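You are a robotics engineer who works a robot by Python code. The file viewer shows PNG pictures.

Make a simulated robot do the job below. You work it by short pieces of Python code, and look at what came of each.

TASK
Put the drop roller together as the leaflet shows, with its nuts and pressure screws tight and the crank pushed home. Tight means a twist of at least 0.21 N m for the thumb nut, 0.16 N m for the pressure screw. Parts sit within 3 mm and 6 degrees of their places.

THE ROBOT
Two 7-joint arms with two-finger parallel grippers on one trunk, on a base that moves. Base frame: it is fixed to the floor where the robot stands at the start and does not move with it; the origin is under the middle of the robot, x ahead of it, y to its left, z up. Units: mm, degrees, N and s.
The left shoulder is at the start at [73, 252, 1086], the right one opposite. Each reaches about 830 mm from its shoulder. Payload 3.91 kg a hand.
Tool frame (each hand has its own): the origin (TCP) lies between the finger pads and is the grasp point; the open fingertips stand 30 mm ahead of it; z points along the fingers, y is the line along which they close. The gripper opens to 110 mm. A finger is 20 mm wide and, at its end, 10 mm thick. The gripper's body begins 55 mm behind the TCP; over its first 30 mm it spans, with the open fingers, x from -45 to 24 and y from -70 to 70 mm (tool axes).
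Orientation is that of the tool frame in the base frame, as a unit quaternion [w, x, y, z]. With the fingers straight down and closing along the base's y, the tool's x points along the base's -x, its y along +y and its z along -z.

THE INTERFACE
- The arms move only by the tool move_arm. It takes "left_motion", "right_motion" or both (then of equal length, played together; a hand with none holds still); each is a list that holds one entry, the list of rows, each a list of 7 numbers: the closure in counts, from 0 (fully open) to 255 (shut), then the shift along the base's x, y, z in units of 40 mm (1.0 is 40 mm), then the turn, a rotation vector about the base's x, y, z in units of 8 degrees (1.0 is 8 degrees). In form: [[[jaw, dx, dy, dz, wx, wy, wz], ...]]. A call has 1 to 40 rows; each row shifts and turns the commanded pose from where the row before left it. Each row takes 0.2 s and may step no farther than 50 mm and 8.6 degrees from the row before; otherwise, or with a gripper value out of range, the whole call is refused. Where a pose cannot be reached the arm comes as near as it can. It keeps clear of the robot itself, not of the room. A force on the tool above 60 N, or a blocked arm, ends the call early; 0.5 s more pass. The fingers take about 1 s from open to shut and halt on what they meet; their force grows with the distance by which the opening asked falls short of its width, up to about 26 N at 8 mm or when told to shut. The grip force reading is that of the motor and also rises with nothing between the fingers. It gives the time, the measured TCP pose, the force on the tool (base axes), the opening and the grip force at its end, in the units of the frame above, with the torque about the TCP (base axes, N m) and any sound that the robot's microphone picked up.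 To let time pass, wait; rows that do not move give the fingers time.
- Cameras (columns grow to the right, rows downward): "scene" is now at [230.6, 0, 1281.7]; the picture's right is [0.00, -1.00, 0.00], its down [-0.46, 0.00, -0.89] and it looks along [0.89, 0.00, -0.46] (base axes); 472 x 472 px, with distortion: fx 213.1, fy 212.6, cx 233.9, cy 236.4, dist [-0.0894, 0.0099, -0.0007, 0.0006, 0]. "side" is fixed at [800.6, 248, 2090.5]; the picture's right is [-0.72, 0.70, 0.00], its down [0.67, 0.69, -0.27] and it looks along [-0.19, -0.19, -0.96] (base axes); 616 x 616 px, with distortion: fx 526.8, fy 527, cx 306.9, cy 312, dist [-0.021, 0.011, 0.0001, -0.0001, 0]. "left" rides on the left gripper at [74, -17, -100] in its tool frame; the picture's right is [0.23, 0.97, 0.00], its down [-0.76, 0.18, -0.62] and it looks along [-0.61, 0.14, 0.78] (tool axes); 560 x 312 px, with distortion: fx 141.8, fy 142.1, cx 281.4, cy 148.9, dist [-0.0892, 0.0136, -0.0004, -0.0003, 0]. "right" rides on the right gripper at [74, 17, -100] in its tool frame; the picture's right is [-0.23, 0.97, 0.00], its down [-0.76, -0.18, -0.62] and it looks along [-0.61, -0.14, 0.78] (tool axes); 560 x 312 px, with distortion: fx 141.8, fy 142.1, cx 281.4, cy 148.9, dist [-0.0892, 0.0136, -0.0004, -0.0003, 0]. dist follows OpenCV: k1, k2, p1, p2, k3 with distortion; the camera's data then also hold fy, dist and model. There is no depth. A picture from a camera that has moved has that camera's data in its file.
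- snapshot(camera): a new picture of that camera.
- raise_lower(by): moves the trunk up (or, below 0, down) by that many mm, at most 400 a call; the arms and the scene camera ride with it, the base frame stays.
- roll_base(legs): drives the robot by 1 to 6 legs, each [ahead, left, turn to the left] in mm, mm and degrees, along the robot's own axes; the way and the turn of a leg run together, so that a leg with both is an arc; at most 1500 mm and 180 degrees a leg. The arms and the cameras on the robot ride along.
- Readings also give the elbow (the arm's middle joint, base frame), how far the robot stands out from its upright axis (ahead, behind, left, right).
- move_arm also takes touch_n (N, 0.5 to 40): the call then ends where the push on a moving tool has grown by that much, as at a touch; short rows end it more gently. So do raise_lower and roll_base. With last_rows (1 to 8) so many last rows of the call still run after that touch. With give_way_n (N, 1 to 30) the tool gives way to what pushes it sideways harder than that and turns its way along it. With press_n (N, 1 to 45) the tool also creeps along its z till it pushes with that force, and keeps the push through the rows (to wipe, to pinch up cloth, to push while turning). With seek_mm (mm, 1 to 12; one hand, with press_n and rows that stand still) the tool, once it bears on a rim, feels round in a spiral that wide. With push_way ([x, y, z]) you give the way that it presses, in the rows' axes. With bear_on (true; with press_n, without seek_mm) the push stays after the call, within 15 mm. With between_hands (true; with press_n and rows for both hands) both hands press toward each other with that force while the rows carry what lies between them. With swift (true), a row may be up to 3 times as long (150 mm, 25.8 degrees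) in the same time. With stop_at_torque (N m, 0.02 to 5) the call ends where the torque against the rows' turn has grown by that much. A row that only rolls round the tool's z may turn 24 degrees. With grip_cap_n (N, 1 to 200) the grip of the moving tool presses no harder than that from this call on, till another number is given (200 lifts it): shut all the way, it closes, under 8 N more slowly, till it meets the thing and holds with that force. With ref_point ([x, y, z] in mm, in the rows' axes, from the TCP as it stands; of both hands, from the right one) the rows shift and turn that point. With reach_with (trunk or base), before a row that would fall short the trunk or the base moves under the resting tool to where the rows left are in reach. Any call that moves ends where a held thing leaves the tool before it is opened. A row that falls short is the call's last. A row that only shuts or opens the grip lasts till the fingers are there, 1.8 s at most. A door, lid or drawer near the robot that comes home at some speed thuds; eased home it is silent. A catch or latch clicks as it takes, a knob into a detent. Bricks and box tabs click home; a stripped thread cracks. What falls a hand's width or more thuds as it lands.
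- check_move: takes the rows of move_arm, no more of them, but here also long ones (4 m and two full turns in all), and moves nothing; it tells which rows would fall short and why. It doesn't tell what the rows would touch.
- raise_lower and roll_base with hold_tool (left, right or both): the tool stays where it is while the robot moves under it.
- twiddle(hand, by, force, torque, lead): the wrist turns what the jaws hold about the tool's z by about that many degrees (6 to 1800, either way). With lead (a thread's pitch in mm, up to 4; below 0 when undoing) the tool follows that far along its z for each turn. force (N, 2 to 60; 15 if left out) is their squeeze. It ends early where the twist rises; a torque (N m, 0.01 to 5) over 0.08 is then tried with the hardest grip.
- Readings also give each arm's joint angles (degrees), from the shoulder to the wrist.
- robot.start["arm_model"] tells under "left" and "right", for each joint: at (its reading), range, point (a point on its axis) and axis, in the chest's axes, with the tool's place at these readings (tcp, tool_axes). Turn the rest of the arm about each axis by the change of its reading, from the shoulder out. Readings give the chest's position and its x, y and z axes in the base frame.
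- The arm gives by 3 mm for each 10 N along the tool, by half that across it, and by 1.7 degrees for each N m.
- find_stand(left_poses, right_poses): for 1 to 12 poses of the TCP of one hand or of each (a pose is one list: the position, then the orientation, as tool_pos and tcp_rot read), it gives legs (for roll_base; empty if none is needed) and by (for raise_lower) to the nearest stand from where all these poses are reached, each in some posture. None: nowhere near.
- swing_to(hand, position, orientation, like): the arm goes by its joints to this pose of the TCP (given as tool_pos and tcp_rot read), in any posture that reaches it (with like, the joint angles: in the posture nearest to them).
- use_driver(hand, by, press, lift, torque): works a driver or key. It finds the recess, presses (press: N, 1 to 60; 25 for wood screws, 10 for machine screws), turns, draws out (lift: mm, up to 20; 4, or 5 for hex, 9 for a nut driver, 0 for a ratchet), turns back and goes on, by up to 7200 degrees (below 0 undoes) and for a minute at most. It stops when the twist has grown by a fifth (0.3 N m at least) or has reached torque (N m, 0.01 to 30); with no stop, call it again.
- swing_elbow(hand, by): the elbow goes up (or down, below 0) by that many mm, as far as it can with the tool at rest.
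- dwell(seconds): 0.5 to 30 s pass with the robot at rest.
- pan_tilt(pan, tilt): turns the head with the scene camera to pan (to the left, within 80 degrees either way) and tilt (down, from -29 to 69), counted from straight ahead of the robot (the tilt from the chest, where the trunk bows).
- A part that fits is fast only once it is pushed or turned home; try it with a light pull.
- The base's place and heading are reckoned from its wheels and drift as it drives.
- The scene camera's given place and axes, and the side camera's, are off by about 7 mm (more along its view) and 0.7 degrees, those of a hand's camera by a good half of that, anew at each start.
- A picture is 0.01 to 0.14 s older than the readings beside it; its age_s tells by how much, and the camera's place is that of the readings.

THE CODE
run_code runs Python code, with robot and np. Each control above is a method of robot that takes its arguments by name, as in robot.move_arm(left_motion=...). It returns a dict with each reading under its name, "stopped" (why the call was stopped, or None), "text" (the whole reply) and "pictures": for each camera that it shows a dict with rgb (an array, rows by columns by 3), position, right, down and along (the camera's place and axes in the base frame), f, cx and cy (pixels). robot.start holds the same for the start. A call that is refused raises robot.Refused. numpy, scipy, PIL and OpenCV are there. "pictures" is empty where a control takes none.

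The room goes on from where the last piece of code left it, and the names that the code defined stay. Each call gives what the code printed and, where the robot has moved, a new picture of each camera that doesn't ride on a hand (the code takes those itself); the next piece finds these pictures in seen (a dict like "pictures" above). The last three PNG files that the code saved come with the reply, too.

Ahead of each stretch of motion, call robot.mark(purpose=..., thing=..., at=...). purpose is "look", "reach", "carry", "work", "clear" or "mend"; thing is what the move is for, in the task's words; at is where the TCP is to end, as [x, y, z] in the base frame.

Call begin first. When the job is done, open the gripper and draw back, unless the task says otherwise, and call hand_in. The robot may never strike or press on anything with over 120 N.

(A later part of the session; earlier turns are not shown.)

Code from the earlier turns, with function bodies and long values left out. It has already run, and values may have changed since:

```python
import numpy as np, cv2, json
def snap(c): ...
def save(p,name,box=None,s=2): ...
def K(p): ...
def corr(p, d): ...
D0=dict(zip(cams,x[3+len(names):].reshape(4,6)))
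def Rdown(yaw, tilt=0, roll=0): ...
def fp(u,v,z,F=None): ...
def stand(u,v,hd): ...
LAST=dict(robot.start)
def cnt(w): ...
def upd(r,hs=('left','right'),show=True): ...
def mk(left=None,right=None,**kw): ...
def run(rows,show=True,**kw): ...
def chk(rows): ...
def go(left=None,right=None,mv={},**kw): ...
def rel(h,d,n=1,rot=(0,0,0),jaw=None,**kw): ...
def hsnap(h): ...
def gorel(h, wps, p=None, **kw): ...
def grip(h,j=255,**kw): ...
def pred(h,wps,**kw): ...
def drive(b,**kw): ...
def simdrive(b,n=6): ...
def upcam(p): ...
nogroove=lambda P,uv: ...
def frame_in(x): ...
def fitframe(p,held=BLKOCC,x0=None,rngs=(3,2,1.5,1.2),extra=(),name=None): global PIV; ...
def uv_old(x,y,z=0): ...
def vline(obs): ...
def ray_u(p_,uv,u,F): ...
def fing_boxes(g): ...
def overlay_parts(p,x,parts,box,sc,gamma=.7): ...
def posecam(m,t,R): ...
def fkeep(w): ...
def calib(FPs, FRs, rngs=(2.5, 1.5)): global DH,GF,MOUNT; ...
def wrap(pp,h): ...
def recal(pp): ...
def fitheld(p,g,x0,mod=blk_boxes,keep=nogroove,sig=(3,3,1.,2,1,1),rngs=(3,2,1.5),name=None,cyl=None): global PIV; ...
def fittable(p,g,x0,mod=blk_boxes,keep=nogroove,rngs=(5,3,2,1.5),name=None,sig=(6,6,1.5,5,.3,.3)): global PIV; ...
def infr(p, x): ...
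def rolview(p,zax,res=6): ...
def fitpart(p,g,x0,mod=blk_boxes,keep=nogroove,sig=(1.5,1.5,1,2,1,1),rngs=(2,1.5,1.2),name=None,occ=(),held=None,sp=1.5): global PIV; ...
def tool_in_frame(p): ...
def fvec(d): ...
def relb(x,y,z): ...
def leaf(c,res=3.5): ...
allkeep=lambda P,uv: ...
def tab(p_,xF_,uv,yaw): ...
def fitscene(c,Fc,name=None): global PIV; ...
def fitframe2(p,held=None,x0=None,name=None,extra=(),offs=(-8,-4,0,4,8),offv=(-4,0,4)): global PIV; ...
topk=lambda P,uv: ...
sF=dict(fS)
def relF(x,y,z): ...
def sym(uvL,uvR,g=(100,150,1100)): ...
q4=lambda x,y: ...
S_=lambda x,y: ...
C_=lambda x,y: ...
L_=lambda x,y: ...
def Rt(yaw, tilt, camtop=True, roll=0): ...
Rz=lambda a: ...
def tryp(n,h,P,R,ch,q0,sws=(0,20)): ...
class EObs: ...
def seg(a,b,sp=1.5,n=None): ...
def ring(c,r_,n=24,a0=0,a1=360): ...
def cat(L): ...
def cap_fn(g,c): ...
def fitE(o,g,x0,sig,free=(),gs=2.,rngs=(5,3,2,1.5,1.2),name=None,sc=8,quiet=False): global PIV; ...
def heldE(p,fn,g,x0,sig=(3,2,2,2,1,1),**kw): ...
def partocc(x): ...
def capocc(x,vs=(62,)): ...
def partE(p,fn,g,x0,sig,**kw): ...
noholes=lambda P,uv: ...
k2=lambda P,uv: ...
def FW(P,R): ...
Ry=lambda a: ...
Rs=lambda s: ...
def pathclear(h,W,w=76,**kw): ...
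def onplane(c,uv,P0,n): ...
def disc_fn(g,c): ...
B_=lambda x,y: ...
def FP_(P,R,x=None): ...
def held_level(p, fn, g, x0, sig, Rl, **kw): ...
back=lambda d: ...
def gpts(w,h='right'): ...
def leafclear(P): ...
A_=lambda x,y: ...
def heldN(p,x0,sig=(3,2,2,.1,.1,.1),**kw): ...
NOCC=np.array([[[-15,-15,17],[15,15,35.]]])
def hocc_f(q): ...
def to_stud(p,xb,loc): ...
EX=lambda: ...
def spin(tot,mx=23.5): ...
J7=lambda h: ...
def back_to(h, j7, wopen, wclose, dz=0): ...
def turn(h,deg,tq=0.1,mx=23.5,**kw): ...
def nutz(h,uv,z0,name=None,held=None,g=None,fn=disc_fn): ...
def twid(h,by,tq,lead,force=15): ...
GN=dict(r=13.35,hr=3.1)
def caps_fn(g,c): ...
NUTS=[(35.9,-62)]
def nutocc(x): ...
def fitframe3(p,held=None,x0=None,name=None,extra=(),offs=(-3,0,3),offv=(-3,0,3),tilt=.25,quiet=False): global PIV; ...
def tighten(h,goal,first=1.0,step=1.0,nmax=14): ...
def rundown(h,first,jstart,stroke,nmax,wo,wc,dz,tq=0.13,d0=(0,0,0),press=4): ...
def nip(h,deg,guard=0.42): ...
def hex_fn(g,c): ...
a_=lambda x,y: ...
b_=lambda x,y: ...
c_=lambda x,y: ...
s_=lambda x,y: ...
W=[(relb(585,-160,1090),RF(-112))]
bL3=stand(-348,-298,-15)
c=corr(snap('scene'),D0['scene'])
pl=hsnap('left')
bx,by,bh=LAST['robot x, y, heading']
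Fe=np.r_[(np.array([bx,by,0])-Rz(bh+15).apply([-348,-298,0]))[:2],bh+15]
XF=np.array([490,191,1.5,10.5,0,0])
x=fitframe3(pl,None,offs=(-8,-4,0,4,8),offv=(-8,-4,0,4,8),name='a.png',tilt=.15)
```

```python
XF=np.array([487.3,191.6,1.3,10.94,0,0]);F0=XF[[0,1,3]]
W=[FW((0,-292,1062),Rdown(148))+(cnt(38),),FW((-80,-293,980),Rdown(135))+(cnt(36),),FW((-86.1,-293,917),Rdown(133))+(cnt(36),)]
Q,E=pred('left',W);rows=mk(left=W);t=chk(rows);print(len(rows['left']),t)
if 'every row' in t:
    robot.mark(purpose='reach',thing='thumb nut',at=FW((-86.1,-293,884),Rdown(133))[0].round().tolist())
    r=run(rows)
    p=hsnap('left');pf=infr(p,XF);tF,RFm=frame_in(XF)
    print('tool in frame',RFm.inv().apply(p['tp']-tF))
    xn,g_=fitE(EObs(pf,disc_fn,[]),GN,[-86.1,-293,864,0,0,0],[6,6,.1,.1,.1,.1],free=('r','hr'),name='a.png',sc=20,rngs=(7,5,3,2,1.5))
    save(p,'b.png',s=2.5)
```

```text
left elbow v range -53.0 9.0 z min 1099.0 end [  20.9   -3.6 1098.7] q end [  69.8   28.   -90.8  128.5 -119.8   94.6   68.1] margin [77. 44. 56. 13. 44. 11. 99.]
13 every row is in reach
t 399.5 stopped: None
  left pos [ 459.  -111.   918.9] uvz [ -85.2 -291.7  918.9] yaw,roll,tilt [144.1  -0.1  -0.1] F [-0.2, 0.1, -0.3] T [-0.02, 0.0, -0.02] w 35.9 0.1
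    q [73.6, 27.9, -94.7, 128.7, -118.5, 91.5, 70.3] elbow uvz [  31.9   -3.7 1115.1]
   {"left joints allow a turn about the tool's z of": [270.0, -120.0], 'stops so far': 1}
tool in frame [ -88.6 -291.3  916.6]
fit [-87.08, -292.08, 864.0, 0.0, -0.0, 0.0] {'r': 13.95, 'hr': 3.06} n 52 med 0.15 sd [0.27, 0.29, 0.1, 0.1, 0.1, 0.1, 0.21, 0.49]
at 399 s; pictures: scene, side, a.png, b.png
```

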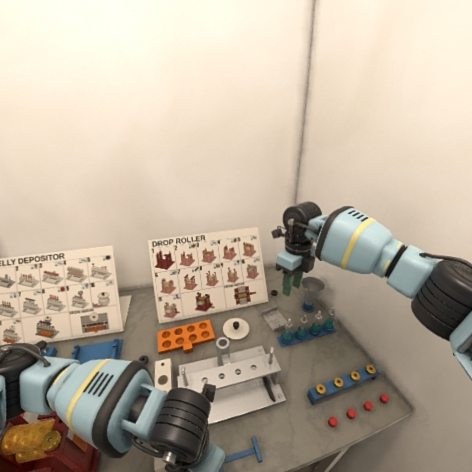

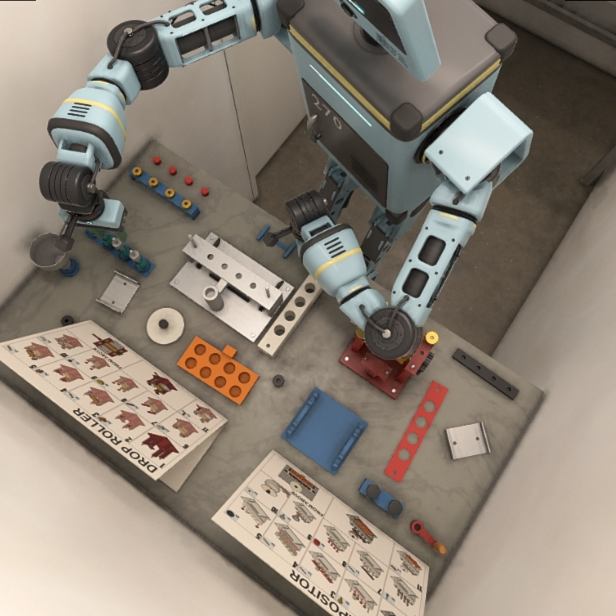

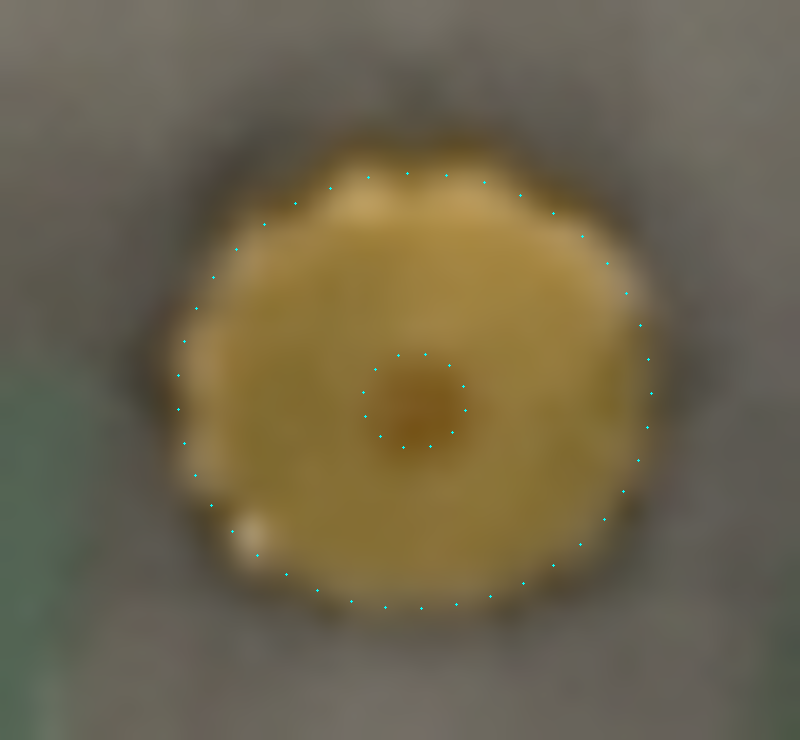

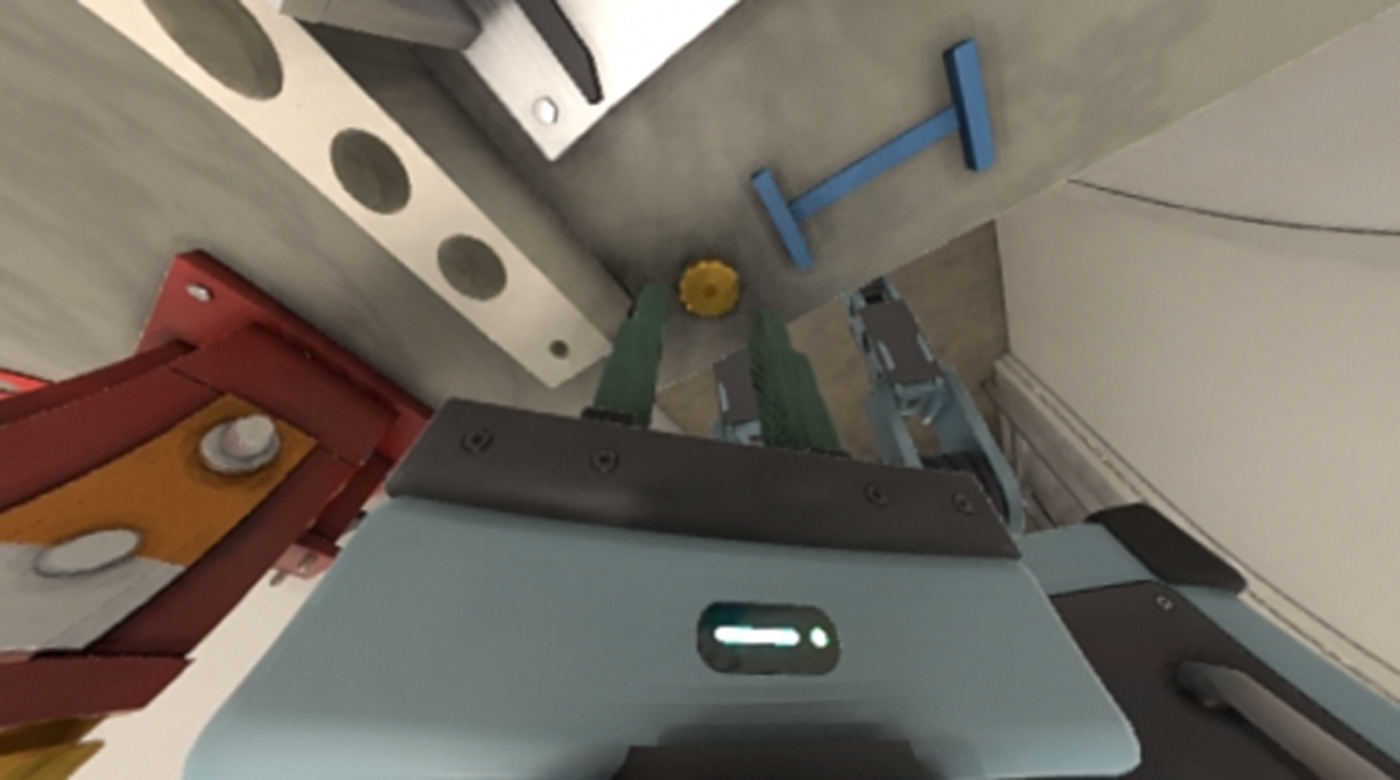

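```python
r=upd(robot.swing_elbow(hand='left',by=60),('left',))
p=hsnap('left');pf=infr(p,XF)
print('tool in frame',RFm.inv().apply(p['tp']-tF))
xn,g_=fitE(EObs(pf,disc_fn,[]),GN,[-87,-292,864,0,0,0],[6,6,.1,.1,.1,.1],free=('r','hr'),rngs=(5,3,2,1.5))
def hole_fn(g,c): return ring((0,0,0),g['hr'],16)
xh_,_=fitE(EObs(pf,hole_fn,[]),GN,xn,[2,2,.1,.1,.1,.1],free=('hr',),rngs=(2,1.5))
tg=np.r_[(xn[:2]+xh_[:2])/2,884.0]
r=gorel('left',[FP_(tg,Rdown(133))+(cnt(35),)],p,step=12)
r=grip('left')
p=hsnap('left')
xn,_=heldN(p,[0,0,-20,0,0,0],sig=(3,2,.1,.1,.1,.1),free=('r','hr'),name='b.png',sc=20)
xh_,_=fitE(EObs(upcam(p),hole_fn,[]),GN,xn,[2,2,.1,.1,.1,.1],free=('hr',),rngs=(2,1.5))
print('tool in frame',RFm.inv().apply(p['tp']-tF))
```

```text
t 400.6 stopped: None
  left pos [ 458.9 -111.4  918.9] uvz [ -85.4 -292.1  918.9] yaw,roll,tilt [144.1  -0.   -0.1] F [-0.2, 0.5, -0.5] T [0.02, -0.01, 0.0] w 35.9 0.0
    q [85.8, 25.7, -106.6, 128.7, -114.1, 80.8, 75.6] elbow uvz [  49.4  -21.8 1168.4]
   {'stops so far': 1}
tool in frame [ -88.7 -291.7  916.7]
fit [-87.19, -292.33, 864.0, 0.0, -0.0, -0.0] {'r': 13.95, 'hr': 2.69} n 52 med 0.18 sd [0.28, 0.27, 0.1, 0.1, 0.1, 0.1, 0.21, 0.48]
fit [-87.84, -292.02, 864.0, 0.0, -0.0, -0.0] {'hr': 2.82} n 16 med 0.07 sd [0.37, 0.36, 0.1, 0.1, 0.1, 0.1, 0.26]
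t 401.9 stopped: None
  left pos [ 459.1 -112.1  885.8] uvz [ -85.3 -292.8  885.8] yaw,roll,tilt [143.6   0.1   0.2] F [0.7, 0.3, -0.9] T [0.02, 0.04, -0.01] w 35.0 0.0
    q [82.4, 25.4, -108.9, 125.1, -117.8, 78.6, 73.6] elbow uvz [  45.2  -22.1 1150.7]
   {"left joints allow a turn about the tool's z of": [270.0, -130.0], 'stops so far': 1}
t 402.5 stopped: None
  left pos [ 460.6 -111.5  887. ] uvz [ -83.7 -292.5  887. ] yaw,roll,tilt [143.6   0.1   0.2] F [-0.1, -0.4, -0.5] T [-0.01, -0.02, 0.01] w 27.1 26.2
    q [82.5, 25.4, -108.8, 125.0, -117.7, 78.6, 73.5] elbow uvz [  47.3  -25.  1149.1]
   {'left_mean force': [0.22, -0.01, -0.13], 'right_mean force': [0.3, -0.19, -0.02], "left joints allow a turn about the tool's z of": [270.0, -130.0], 'stops so far': 1}
fit [-0.12, -0.64, -20.0, 0.0, -0.0, -0.0] {'r': 13.81, 'hr': 2.47} n 43 med 0.17 sd [0.26, 0.29, 0.1, 0.1, 0.1, 0.1, 0.22, 0.36]
fit [0.46, -0.42, -20.0, 0.0, -0.0, -0.0] {'hr': 2.71} n 16 med 0.11 sd [0.36, 0.38, 0.1, 0.1, 0.1, 0.1, 0.26]
tool in frame [ -85.7 -291.6  884.1]
at 403 s; pictures: scene, side, b.png
```

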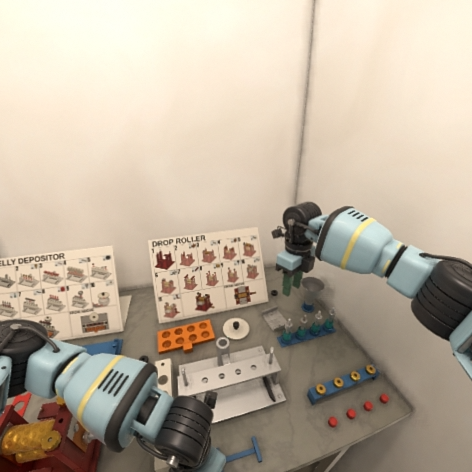

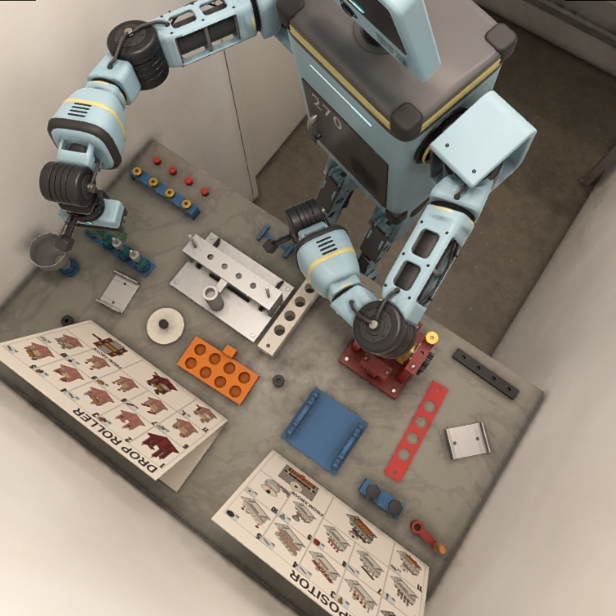

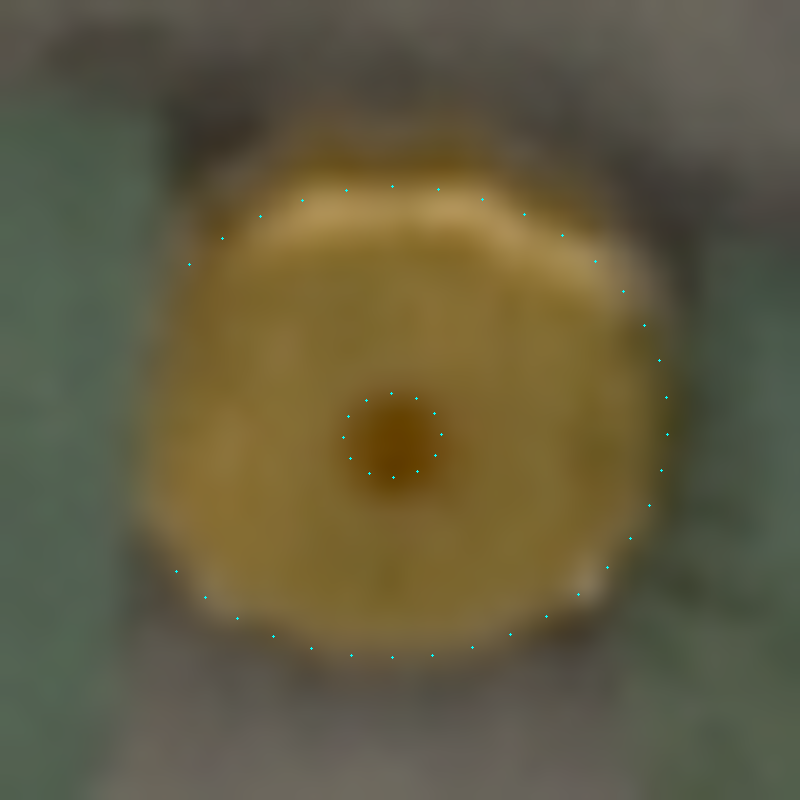

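```python
W=[FW((-82,-290,960),Rdown(138)),FW((-45,-255,1070),Rdown(160)),FW((30,-100,1082),Rdown(205)),FW((36,50,1080),Rdown(246)),FW((35.9,62,1062),Rdown(250))]
Q,E=pred('left',W,rnd=35);rows=mk(left=W,rnd=35);t=chk(rows);print(len(rows['left']),t)
if 'every row' in t and E[:,1].max()<282:
    robot.mark(purpose='carry',thing='thumb nut',at=FW((35.9,62,1048),Rdown(250))[0].round().tolist())
    r=run(rows)
    p=hsnap('left');x=fitframe3(p,NOCC,name='a.png');print(tool_in_frame(p))
    xn,_=heldN(p,[0,0,-20,0,0,0],sig=(3,2,.1,.1,.1,.1),free=('r','hr'))
    xh_,_=fitE(EObs(upcam(p),hole_fn,[]),GN,xn,[2,2,.1,.1,.1,.1],free=('hr',),rngs=(2,1.5))
```

```text
left elbow v range -20.0 269.0 z min 1163.0 end [-193.1  269.  1251.8] q end [100.1  97.3 -90.4 129.3 -89.9  90.3 117.7] margin [68. 49. 40.  7. 49. 22. 54.]
18 every row is in reach
t 406.5 stopped: None
  left pos [ 509.5  259.7 1062.1] uvz [  34.7   62.6 1062.1] yaw,roll,tilt [-98.9   0.2  -0. ] F [0.4, -0.4, -0.8] T [-0.01, 0.03, 0.01] w 27.1 26.1
    q [96.5, 97.8, -87.2, 129.9, -89.9, 89.5, 117.8] elbow uvz [-197.4  268.2 1251.5]
   {"left joints allow a turn about the tool's z of": [290.0, -50.0], 'stops so far': 1}
fit [488.48, 192.28, 1.3, 10.54, -0.05, 0.06] n 344 med px 0.14 sd [0.38, 0.34, 0.82, 0.2, 0.2, 0.11]
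(array([  30.7,   61.7, 1060.1]), array([-109.6,   -0.1,    0.1]))
fit [0.18, -0.14, -20.0, 0.0, -0.0, 0.0] {'r': 13.42, 'hr': 2.92} n 43 med 0.21 sd [0.29, 0.27, 0.1, 0.1, 0.1, 0.1, 0.27, 0.29]
fit [0.45, -0.11, -20.0, 0.0, -0.0, 0.0] {'hr': 2.92} n 16 med 0.02 sd [0.29, 0.28, 0.1, 0.1, 0.1, 0.1, 0.2]
at 407 s; pictures: scene, side, a.png
```

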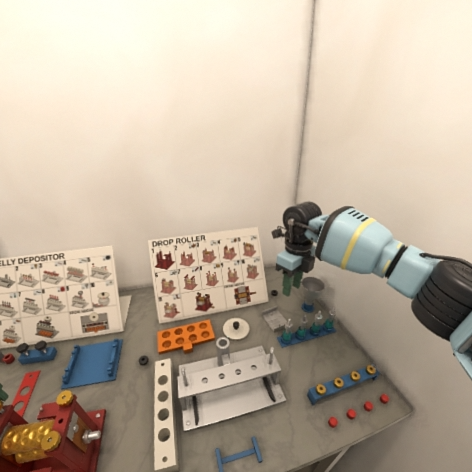

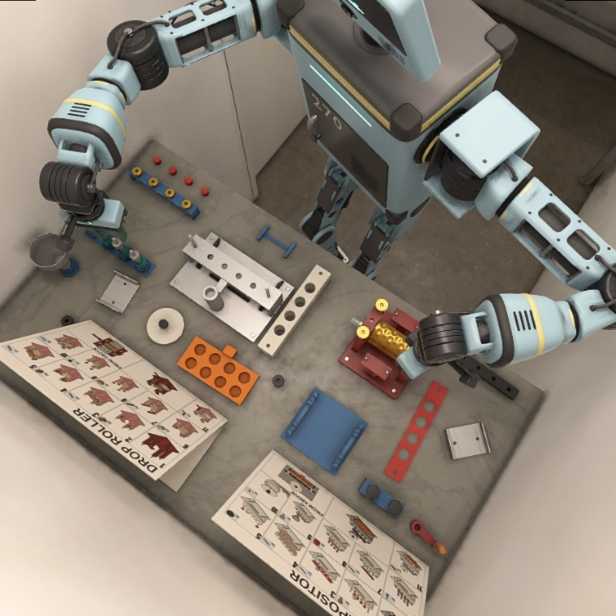

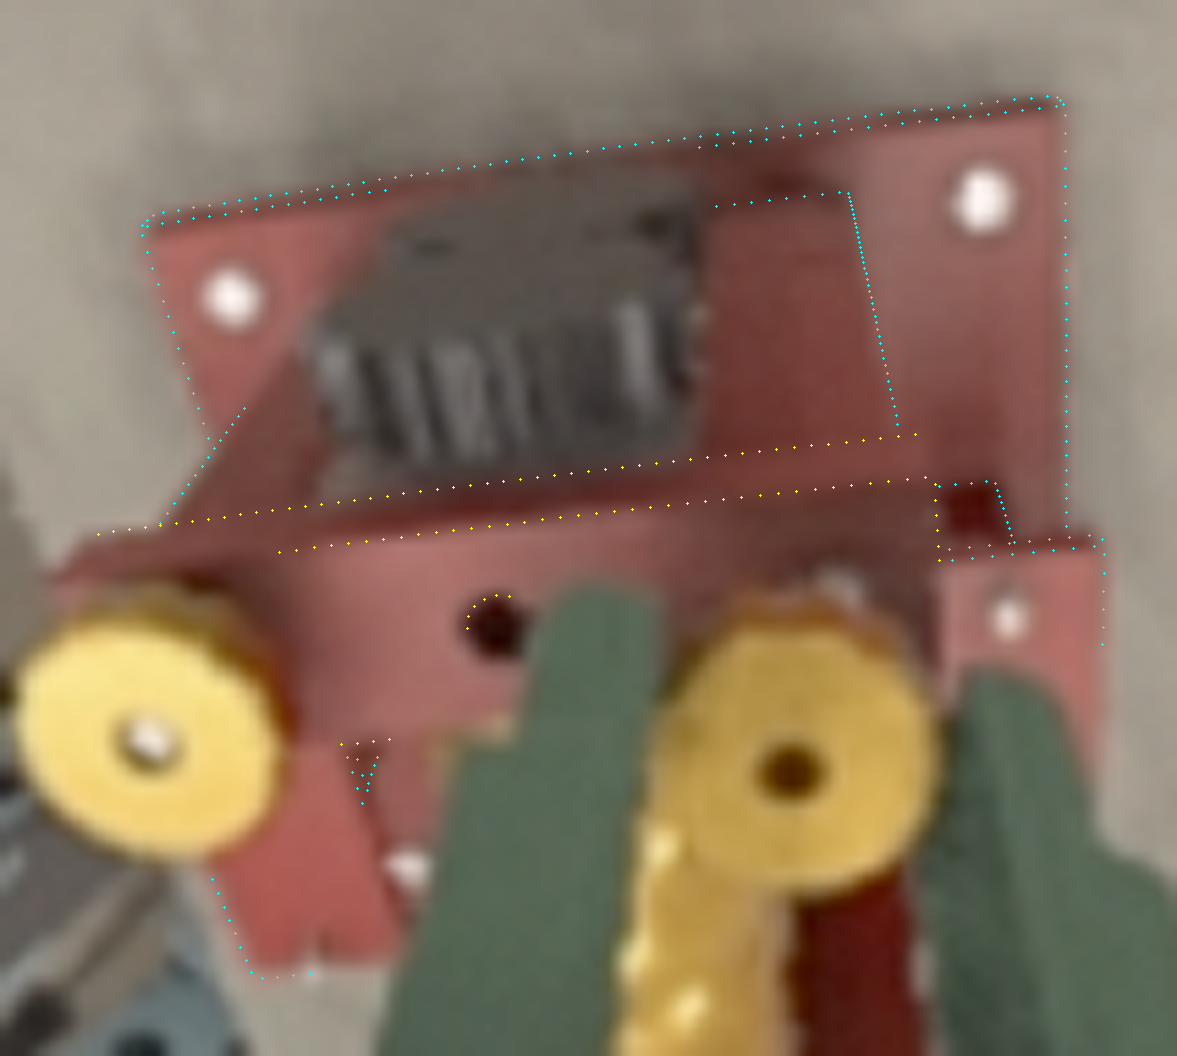

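```python
xnb=np.array([0.35,-0.1,-34,0,0,0])
d=to_stud(p,xnb,[35.9,62,1024]);print(d)
r=rel('left',d,n=2)
p=hsnap('left');x=fitframe3(p,NOCC,x0=x,offs=(-1.5,1.5),offv=(-1,1),name='a.png');print(tool_in_frame(p))
d=to_stud(p,xnb,[35.9,62,1023]);print(d)
```

```text
[ 5.1  1.7 -2.1]
t 407.2 stopped: None
  left pos [ 514.5  260.  1059.9] uvz [  39.7   62.  1059.9] yaw,roll,tilt [-99.1   0.1  -0.1] F [0.3, -0.4, -0.9] T [-0.04, -0.01, 0.01] w 27.1 26.3
    q [96.2, 97.0, -87.3, 128.7, -90.1, 89.2, 117.3] elbow uvz [-190.7  267.5 1253.1]
   {"left joints allow a turn about the tool's z of": [290.0, -50.0], 'stops so far': 1}
fit [489.15, 192.24, 1.29, 10.74, -0.22, 0.08] n 353 med px 0.16 sd [0.33, 0.31, 0.74, 0.19, 0.2, 0.12]
(array([  36.9,   62. , 1058.9]), array([-109.8,   -0.1,   -0. ]))
[-0.8  0.2 -1.9]
at 407 s; pictures: scene, side, a.png
```

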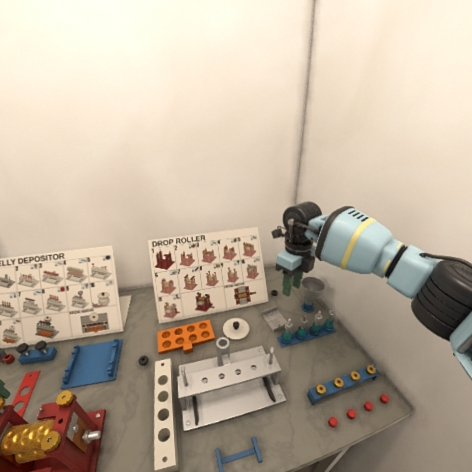

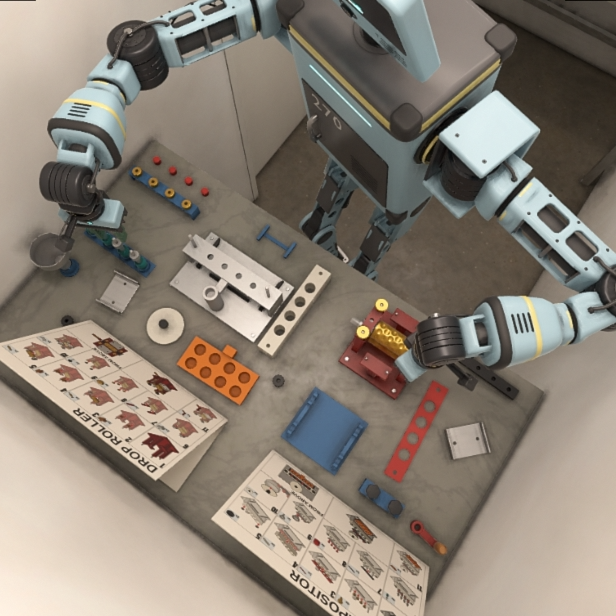

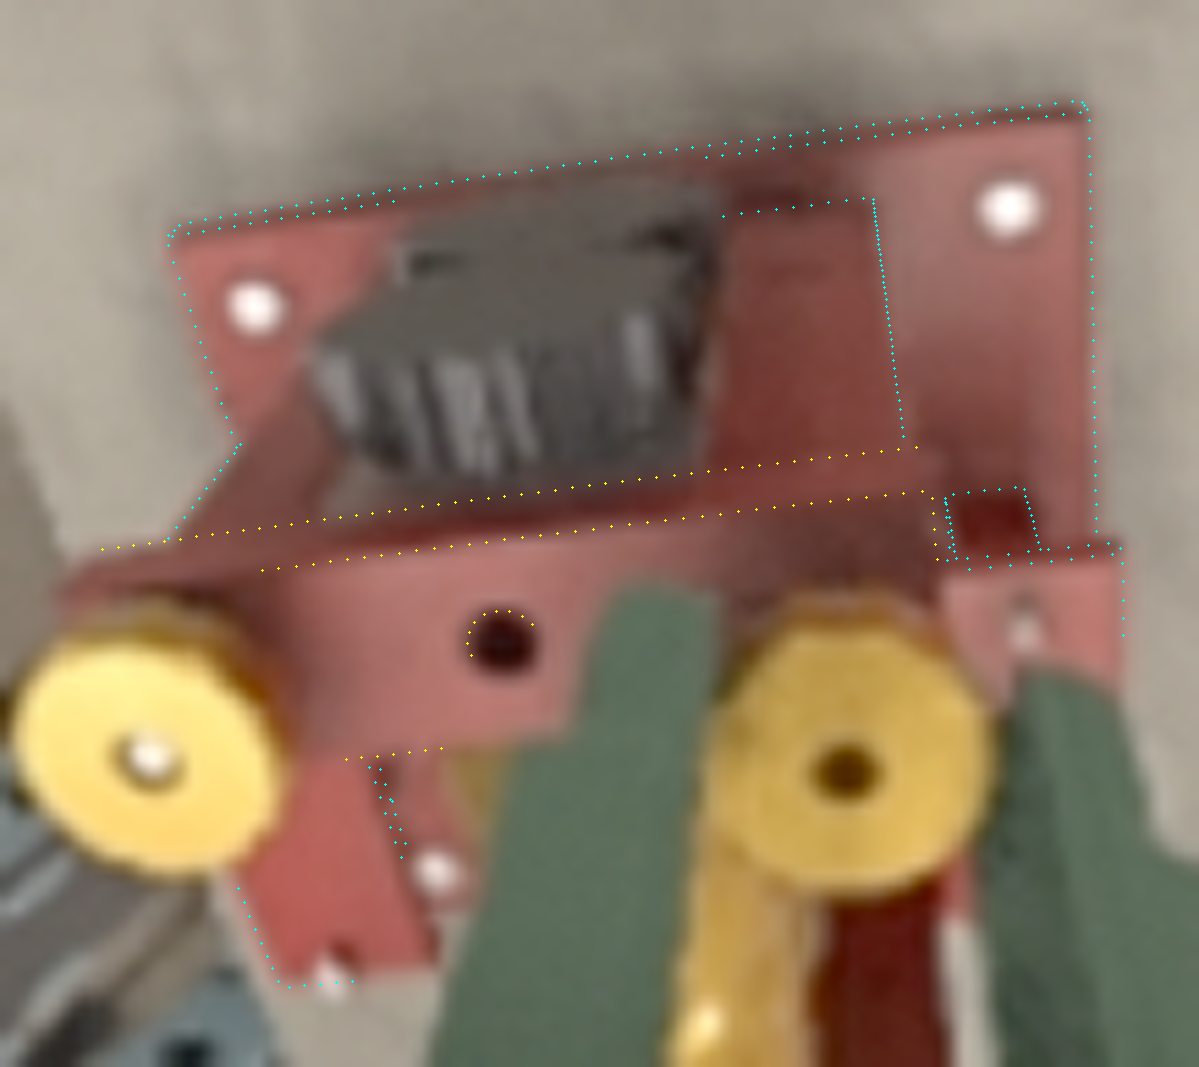

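```python
XF=np.array([488.8,192.2,1.3,10.7,0,0]);F0=XF[[0,1,3]]
rows=[[255,-.5/40,0.1/40,-1.5/40,0,0,0]]+[[255,0,0,-1.3/40,0,0,0]]*6+[[255,0,0,-.8/40,0,0,0]]*4+[[255,0,0,0,0,0,0]]*2
r=run({'left':rows},touch_n=6)
p=hsnap('left');x=fitframe3(p,NOCC,x0=x,offs=(0,),offv=(-1,1));print(tool_in_frame(p))
```

```text
t 410.2 stopped: stopped in row 12 (left hand): the force on the tool changed by as much as was asked; the commanded pose now lies on the row's line, as far along as the tool got
  left pos [ 514.5  260.9 1049.4] uvz [  38.    62.7 1049.4] yaw,roll,tilt [-99.1   0.1  -0.1] F [0.0, 0.1, 0.1] T [0.02, 0.08, 0.0] w 27.1 26.3
    q [94.9, 97.1, -88.1, 128.7, -91.3, 87.5, 117.3] elbow uvz [-193.4  266.3 1253.1]
   {"left joints allow a turn about the tool's z of": [290.0, -50.0], 'stops so far': 1, 'stopped in row 12 (left hand)': "the force on the tool changed by as much as was asked; the commanded pose now lies on the row's line, as far along as the tool got"}
fit [488.51, 192.03, -0.2, 10.41, 0.09, 0.15] n 309 med px 0.18 sd [0.36, 0.36, 0.8, 0.23, 0.23, 0.14]
(array([  36.3,   63.2, 1049.3]), array([-109.5,   -0.1,    0.1]))
at 410 s; pictures: scene, side
```

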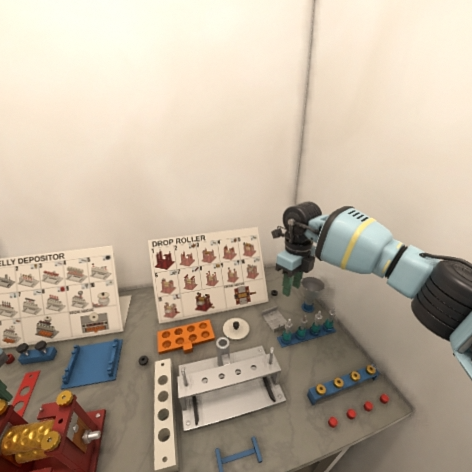

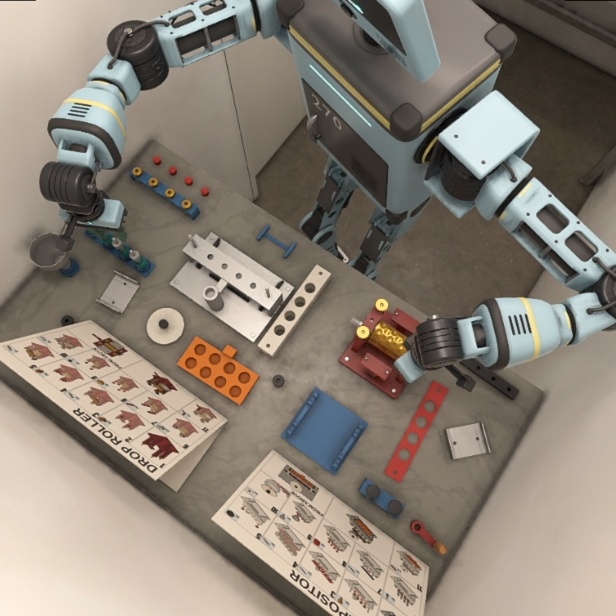

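```python
J7=lambda h:LAST[h+'_joint angles'][6]*(1 if h=='right' else -1)
robot.mark(purpose='work',thing='thumb nut',at=FW((35.9,62,1042),Rdown(0))[0].round().tolist())
tot=rundown('left',267,-152,303,4,36,23.3,-1.2,d0=(0,-0.2,0))
```

```text
t 414.1 stopped: None
  left pos [ 514.   261.3 1049. ] uvz [  37.6   63.2 1049. ] yaw,roll,tilt [-6.4  0.1 -0.2] F [-2.9, -0.2, 5.0] T [-0.03, 0.04, 0.02] w 27.1 26.2
    q [79.7, 97.1, -74.3, 128.6, -90.5, 85.7, -149.8] elbow uvz [-191.9  263.6 1263.2]
   {"left joints allow a turn about the tool's z of": [20.0, -320.0], 'stops so far': 1}
t 421.9 turned 303 j7 150.8 j6 85.0 z 1048.2 F [-2.1, -0.4, -0.1] T [0.0, 0.03, 0.0] w 27.6 13.2 el [-191.  267. 1267.] None {}
t 428.7 turned 304 j7 151.1 j6 84.7 z 1047.7 F [0.1, 0.0, 2.7] T [-0.02, 0.03, 0.02] w 27.1 12.9 el [-193.  270. 1267.] None {}
t 436.3 turned 303 j7 150.8 j6 84.8 z 1045.6 F [0.1, 0.4, -0.2] T [-0.03, 0.02, 0.04] w 27.5 12.7 el [-194.  265. 1264.] None {}
t 443.1 turned 281 j7 129.0 j6 84.2 z 1044.3 F [-0.1, -0.5, 1.0] T [-0.06, -0.02, -0.03] w 27.3 12.5 el [-191.  267. 1265.] stopped in row 14 (left hand): the torque grew by the amount asked; the commanded pose is now the measured one {}
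total 1458.6
at 443 s; pictures: scene, side
```

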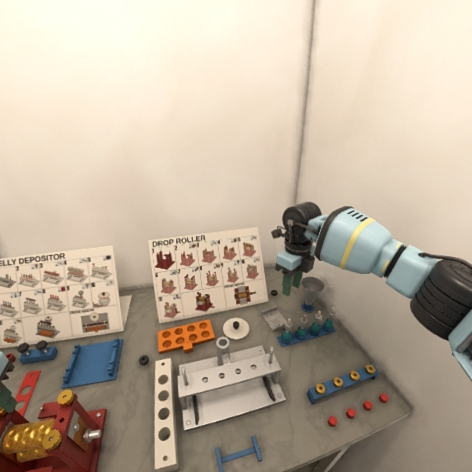

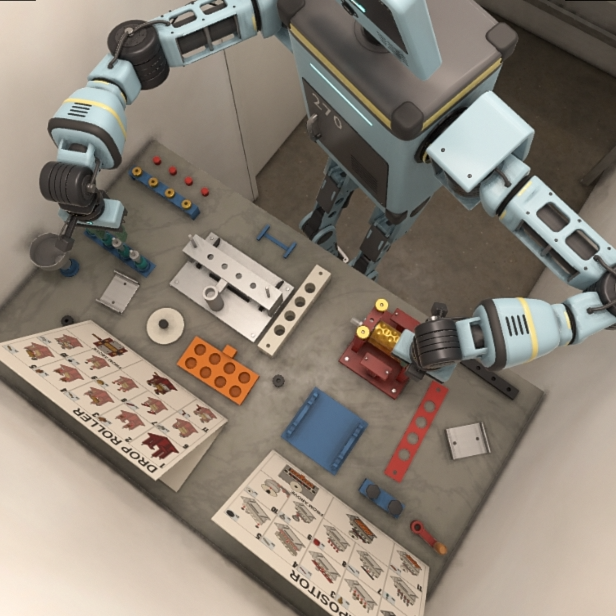

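```python
r=nip('left',16)
```

```text
444.4 [0.03, 0.0, 0.16] [-0.3, -0.2, 2.6] 144.6 26.5 None []
at 444 s; pictures: scene, side
```

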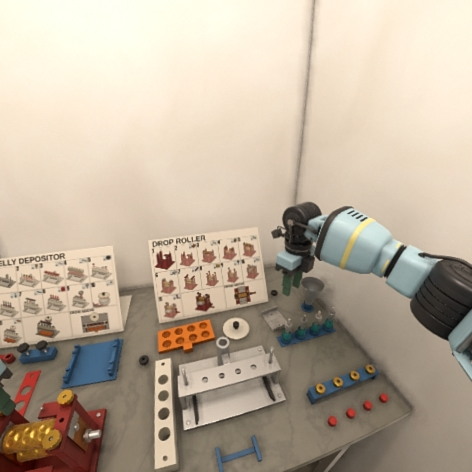

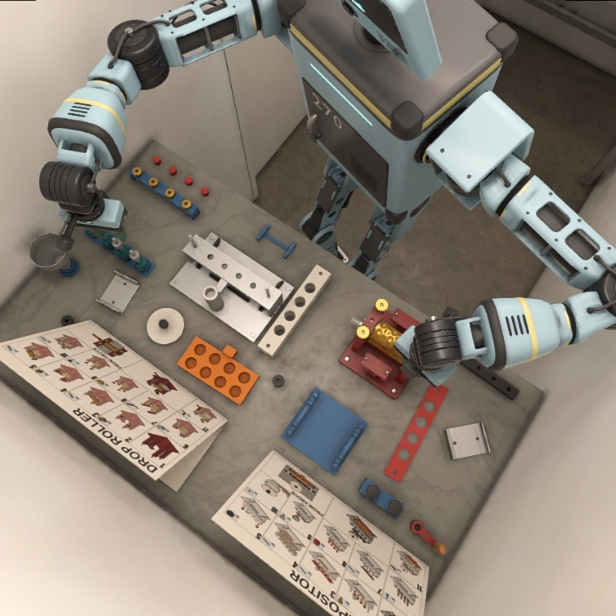

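```python
r=run({'left':[[255,0,0,0,0,0,-a/8] for a in(3,4,3,0)]},show=False,stop_at_torque=0.3);print(r['left_torque'],r['left_wrist_force'],J7('left'),r['left_gripper_width'],r['stopped'])
```

```text
[0.01, 0.01, 0.22] [0.3, -0.7, 0.0] 154.4 26.5 None
at 445 s; pictures: scene, side
```

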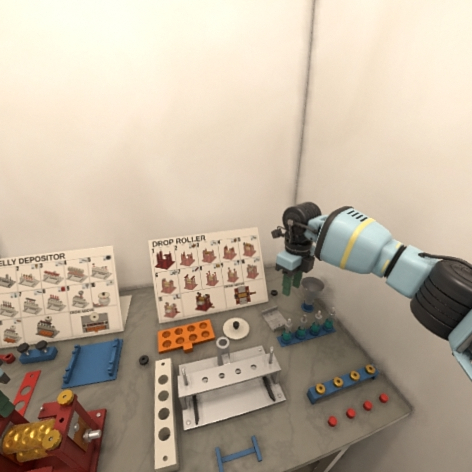

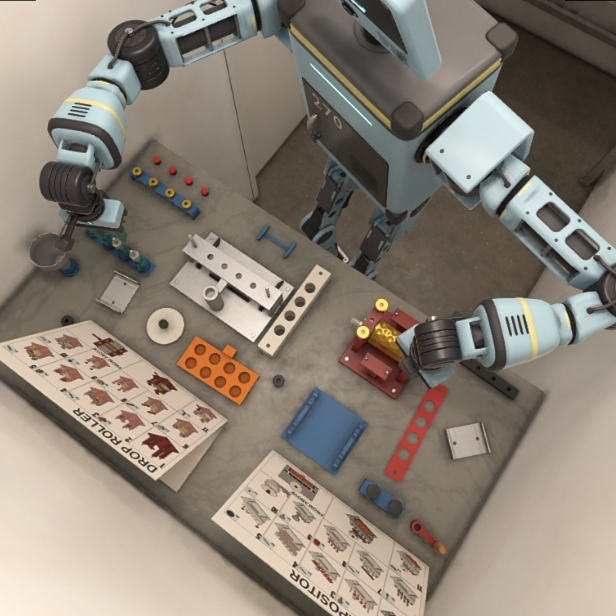

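```python
r=run({'left':[[255,0,0,0,0,0,-a/8] for a in(3.5,4,3.5,0)]},show=False,stop_at_torque=0.25);print(r['left_torque'],r['left_wrist_force'],J7('left'),r['left_gripper_width'],r['stopped'])
r=upd(robot.dwell(seconds=0.5),show=False);print(r['left_torque'])
```

```text
[-0.04, -0.01, 0.28] [-0.9, -1.0, 0.0] 165.4 26.5 None
[-0.04, 0.01, 0.15]
at 447 s; pictures: scene, side
```

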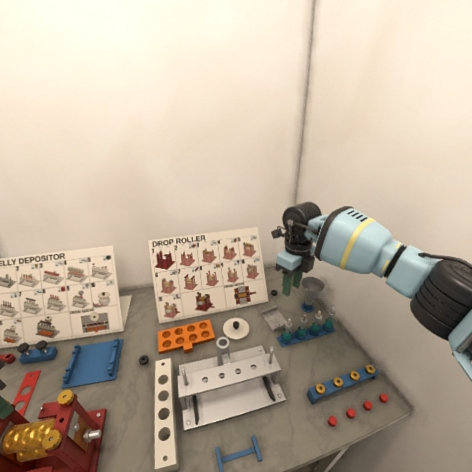

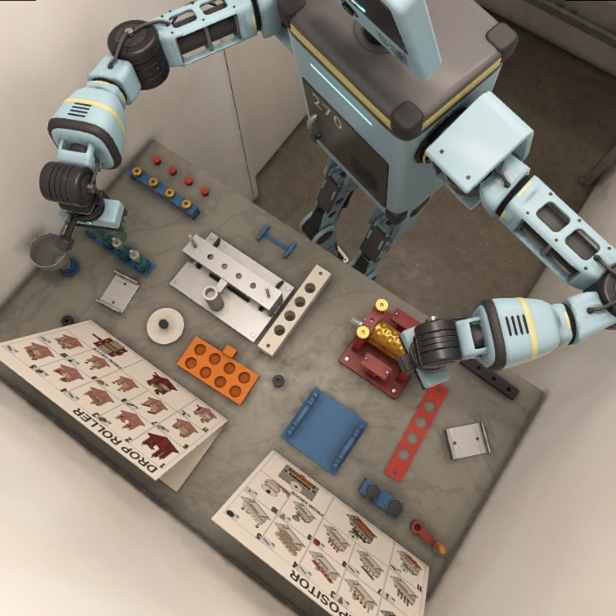

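```python
r=run({'left':[[255,0,0,0,0,0,-a/8] for a in(2.2,2.0)]},show=False);print(r['left_torque'],r['left_wrist_force'],J7('left'),r['left_gripper_width'],r['stopped'])
NUTS.append((35.9,62))
s=snap('side');sF['rgb']=s['rgb']
for v_ in(198.5,141.7):
    y,g_=fitE(EObs(sF,hex_fn,[]),dict(af=28),[284.7,v_,906.5,0,0,0],[3,3,.05,15,.1,.1],free=('af',),rngs=(2,1.5),name='a.png' if v_>150 else 'b.png',sc=25)
```

```text
[-0.04, -0.01, 0.35] [-0.1, 0.1, -0.2] 169.4 26.9 None
fit [284.52, 197.62, 906.5, 0.63, -0.0, 0.0] {'af': 29.54} n 53 med 0.14 sd [0.59, 0.56, 0.05, 4.25, 0.1, 0.1, 0.86]
fit [284.37, 141.9, 906.5, -0.17, 0.0, 0.0] {'af': 28.89} n 53 med 0.11 sd [0.54, 0.55, 0.05, 4.21, 0.1, 0.1, 0.77]
at 448 s; pictures: scene, side, a.png, b.png
```

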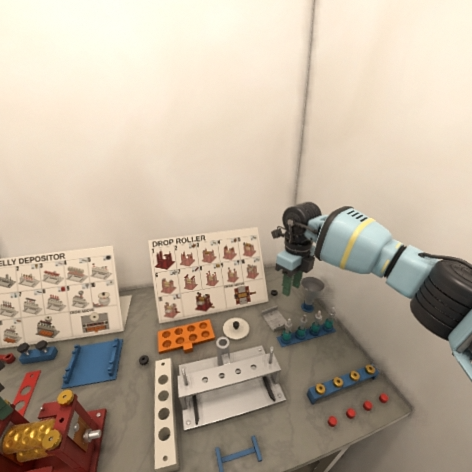

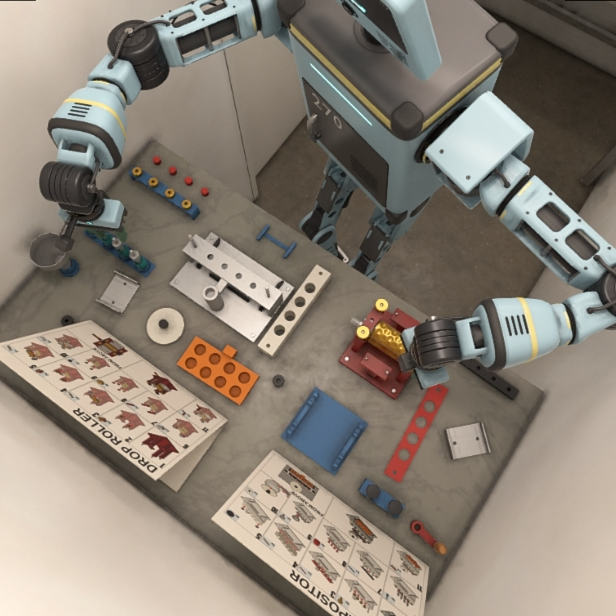

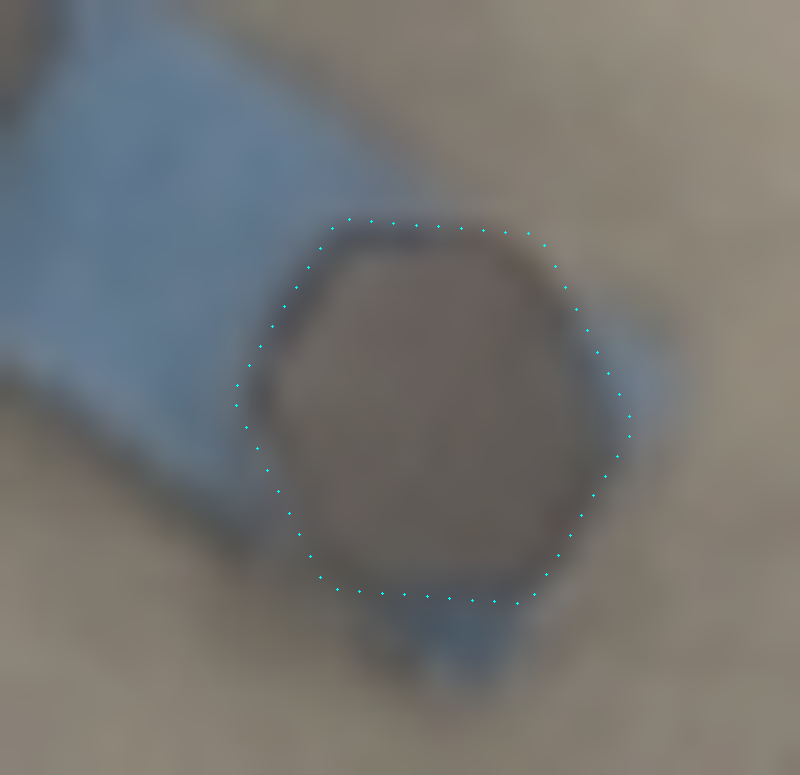

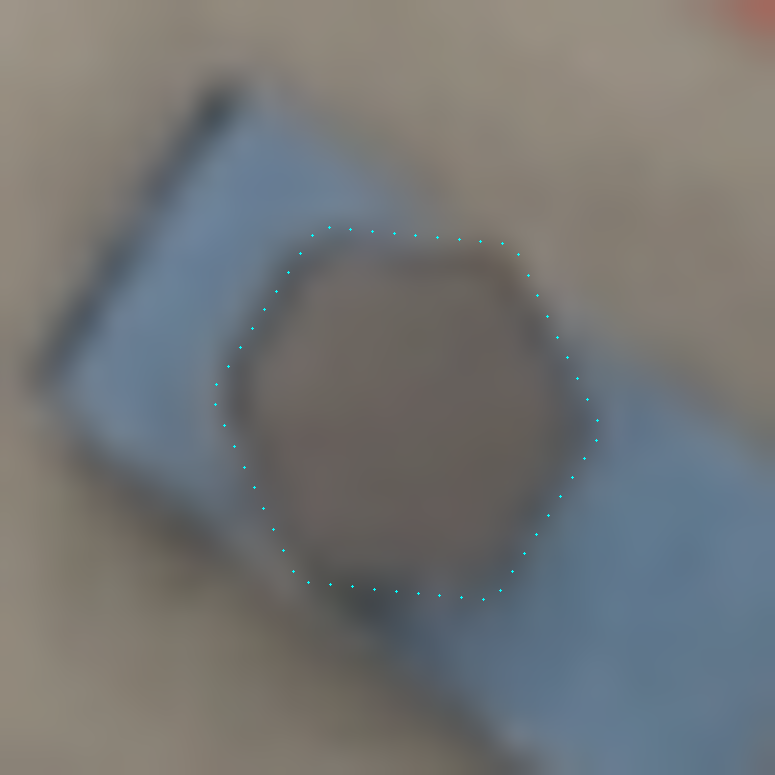

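```python
robot.mark(purpose='clear',thing='thumb nut',at=FW((36,62,1070),Rdown(0))[0].round().tolist())
j=cnt(38)
r=run({'left':[[j,0,0,0,0,0,.8/8],[j,0,0,.15,0,0,1/8],[j,0,0,.35,0,0,4/8],[j,0,0,.2,0,0,4/8]]})
p=hsnap('left');x=fitframe3(p,None,offs=(-1,1),offv=(-1,1));print(tool_in_frame(p))
xn,_=partE(p,disc_fn,GN,[35.9,62,1022,0,0,0],[.2,.2,3,.1,.1,.1],free=('r',),rngs=(3,2,1.5),name='a.png',sc=16)
W=[FW((160,100,1050),Rdown(50))+(cnt(40),),FW((275,139,985),Rdown(110))+(cnt(40),),FW((284.4,141.9,955),Rdown(120))+(cnt(40),)]
Q,E=pred('left',W);rows=mk(left=W);t=chk(rows);print(len(rows['left']),t,pathclear('left',W,40))
print(chk(mk(left=W+[FW((284.4,141.9,924),Rdown(120))])))
if 'every row' in t and E[:,1].max()<282:
    robot.mark(purpose='reach',thing='pressure screw',at=FW((284.4,141.9,925),Rdown(120))[0].round().tolist())
    r=run(rows)
    p=hsnap('left');pf=infr(p,XF);tF,RFm=frame_in(XF);ps1=p
    print('tool in frame',RFm.inv().apply(p['tp']-tF))
    GH=dict(af=28.5)
    xs1,g_=fitE(EObs(pf,hex_fn,[]),GH,[284.4,141.9,906.5,0,0,0],[6,6,.1,10,.1,.1],free=('af',),name='b.png',sc=18,rngs=(6,4,3,2,1.5))
    save(p,'c.png',s=2.5)
```

```text
t 448.9 stopped: None
  left pos [ 514.   261.3 1072.3] uvz [  37.6   63.2 1072.3] yaw,roll,tilt [-17.1   0.   -0. ] F [0.0, -0.2, 1.0] T [0.02, 0.02, -0.01] w 37.6 0.0
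    q [75.3, 97.5, -66.2, 128.5, -87.6, 88.2, -160.8] elbow uvz [-191.8  265.4 1269.6]
   {"left joints allow a turn about the tool's z of": [10.0, -330.0], 'stops so far': 1}
fit [488.32, 191.6, -1.29, 11.43, -0.6, 0.09] n 465 med px 0.19 sd [0.26, 0.27, 0.37, 0.15, 0.2, 0.15]
(array([  38.9,   62.9, 1071.3]), array([-28.5,   0.5,  -0.4]))
fit [35.91, 62.81, 1027.81, 0.0, -0.0, 0.0] {'r': 13.37} n 51 med 0.3 sd [0.2, 0.31, 0.77, 0.1, 0.1, 0.1, 0.25]
left elbow v range 153.0 267.0 z min 1182.0 end [ -21.9  152.6 1182.5] q end [  75.3   58.3  -67.1   52.3 -101.1   84.3  -52.5] margin [93. 50. 80. 17. 63. 24. 14.]
21 every row is in reach [ 56.4 289. ]
every row is in reach
t 453.5 stopped: None
  left pos [742.1 385.1 955.7] uvz [284.7 142.5 955.7] yaw,roll,tilt [130.8  -0.1  -0.5] F [1.3, 0.7, 0.2] T [0.0, 0.01, -0.02] w 39.6 0.1
    q [76.5, 58.6, -69.7, 52.1, -99.2, 83.1, -52.4] elbow uvz [ -22.2  156.3 1186.5]
   {"left joints allow a turn about the tool's z of": [120.0, -220.0], 'stops so far': 1}
tool in frame [284.3 143.4 954.7]
fit [287.26, 143.53, 906.5, -0.8, 0.0, 0.0] {'af': 31.45} n 45 med 0.19 sd [0.37, 0.29, 0.1, 2.34, 0.1, 0.1, 0.49]
at 454 s; pictures: scene, side, a.png, b.png, c.png
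```

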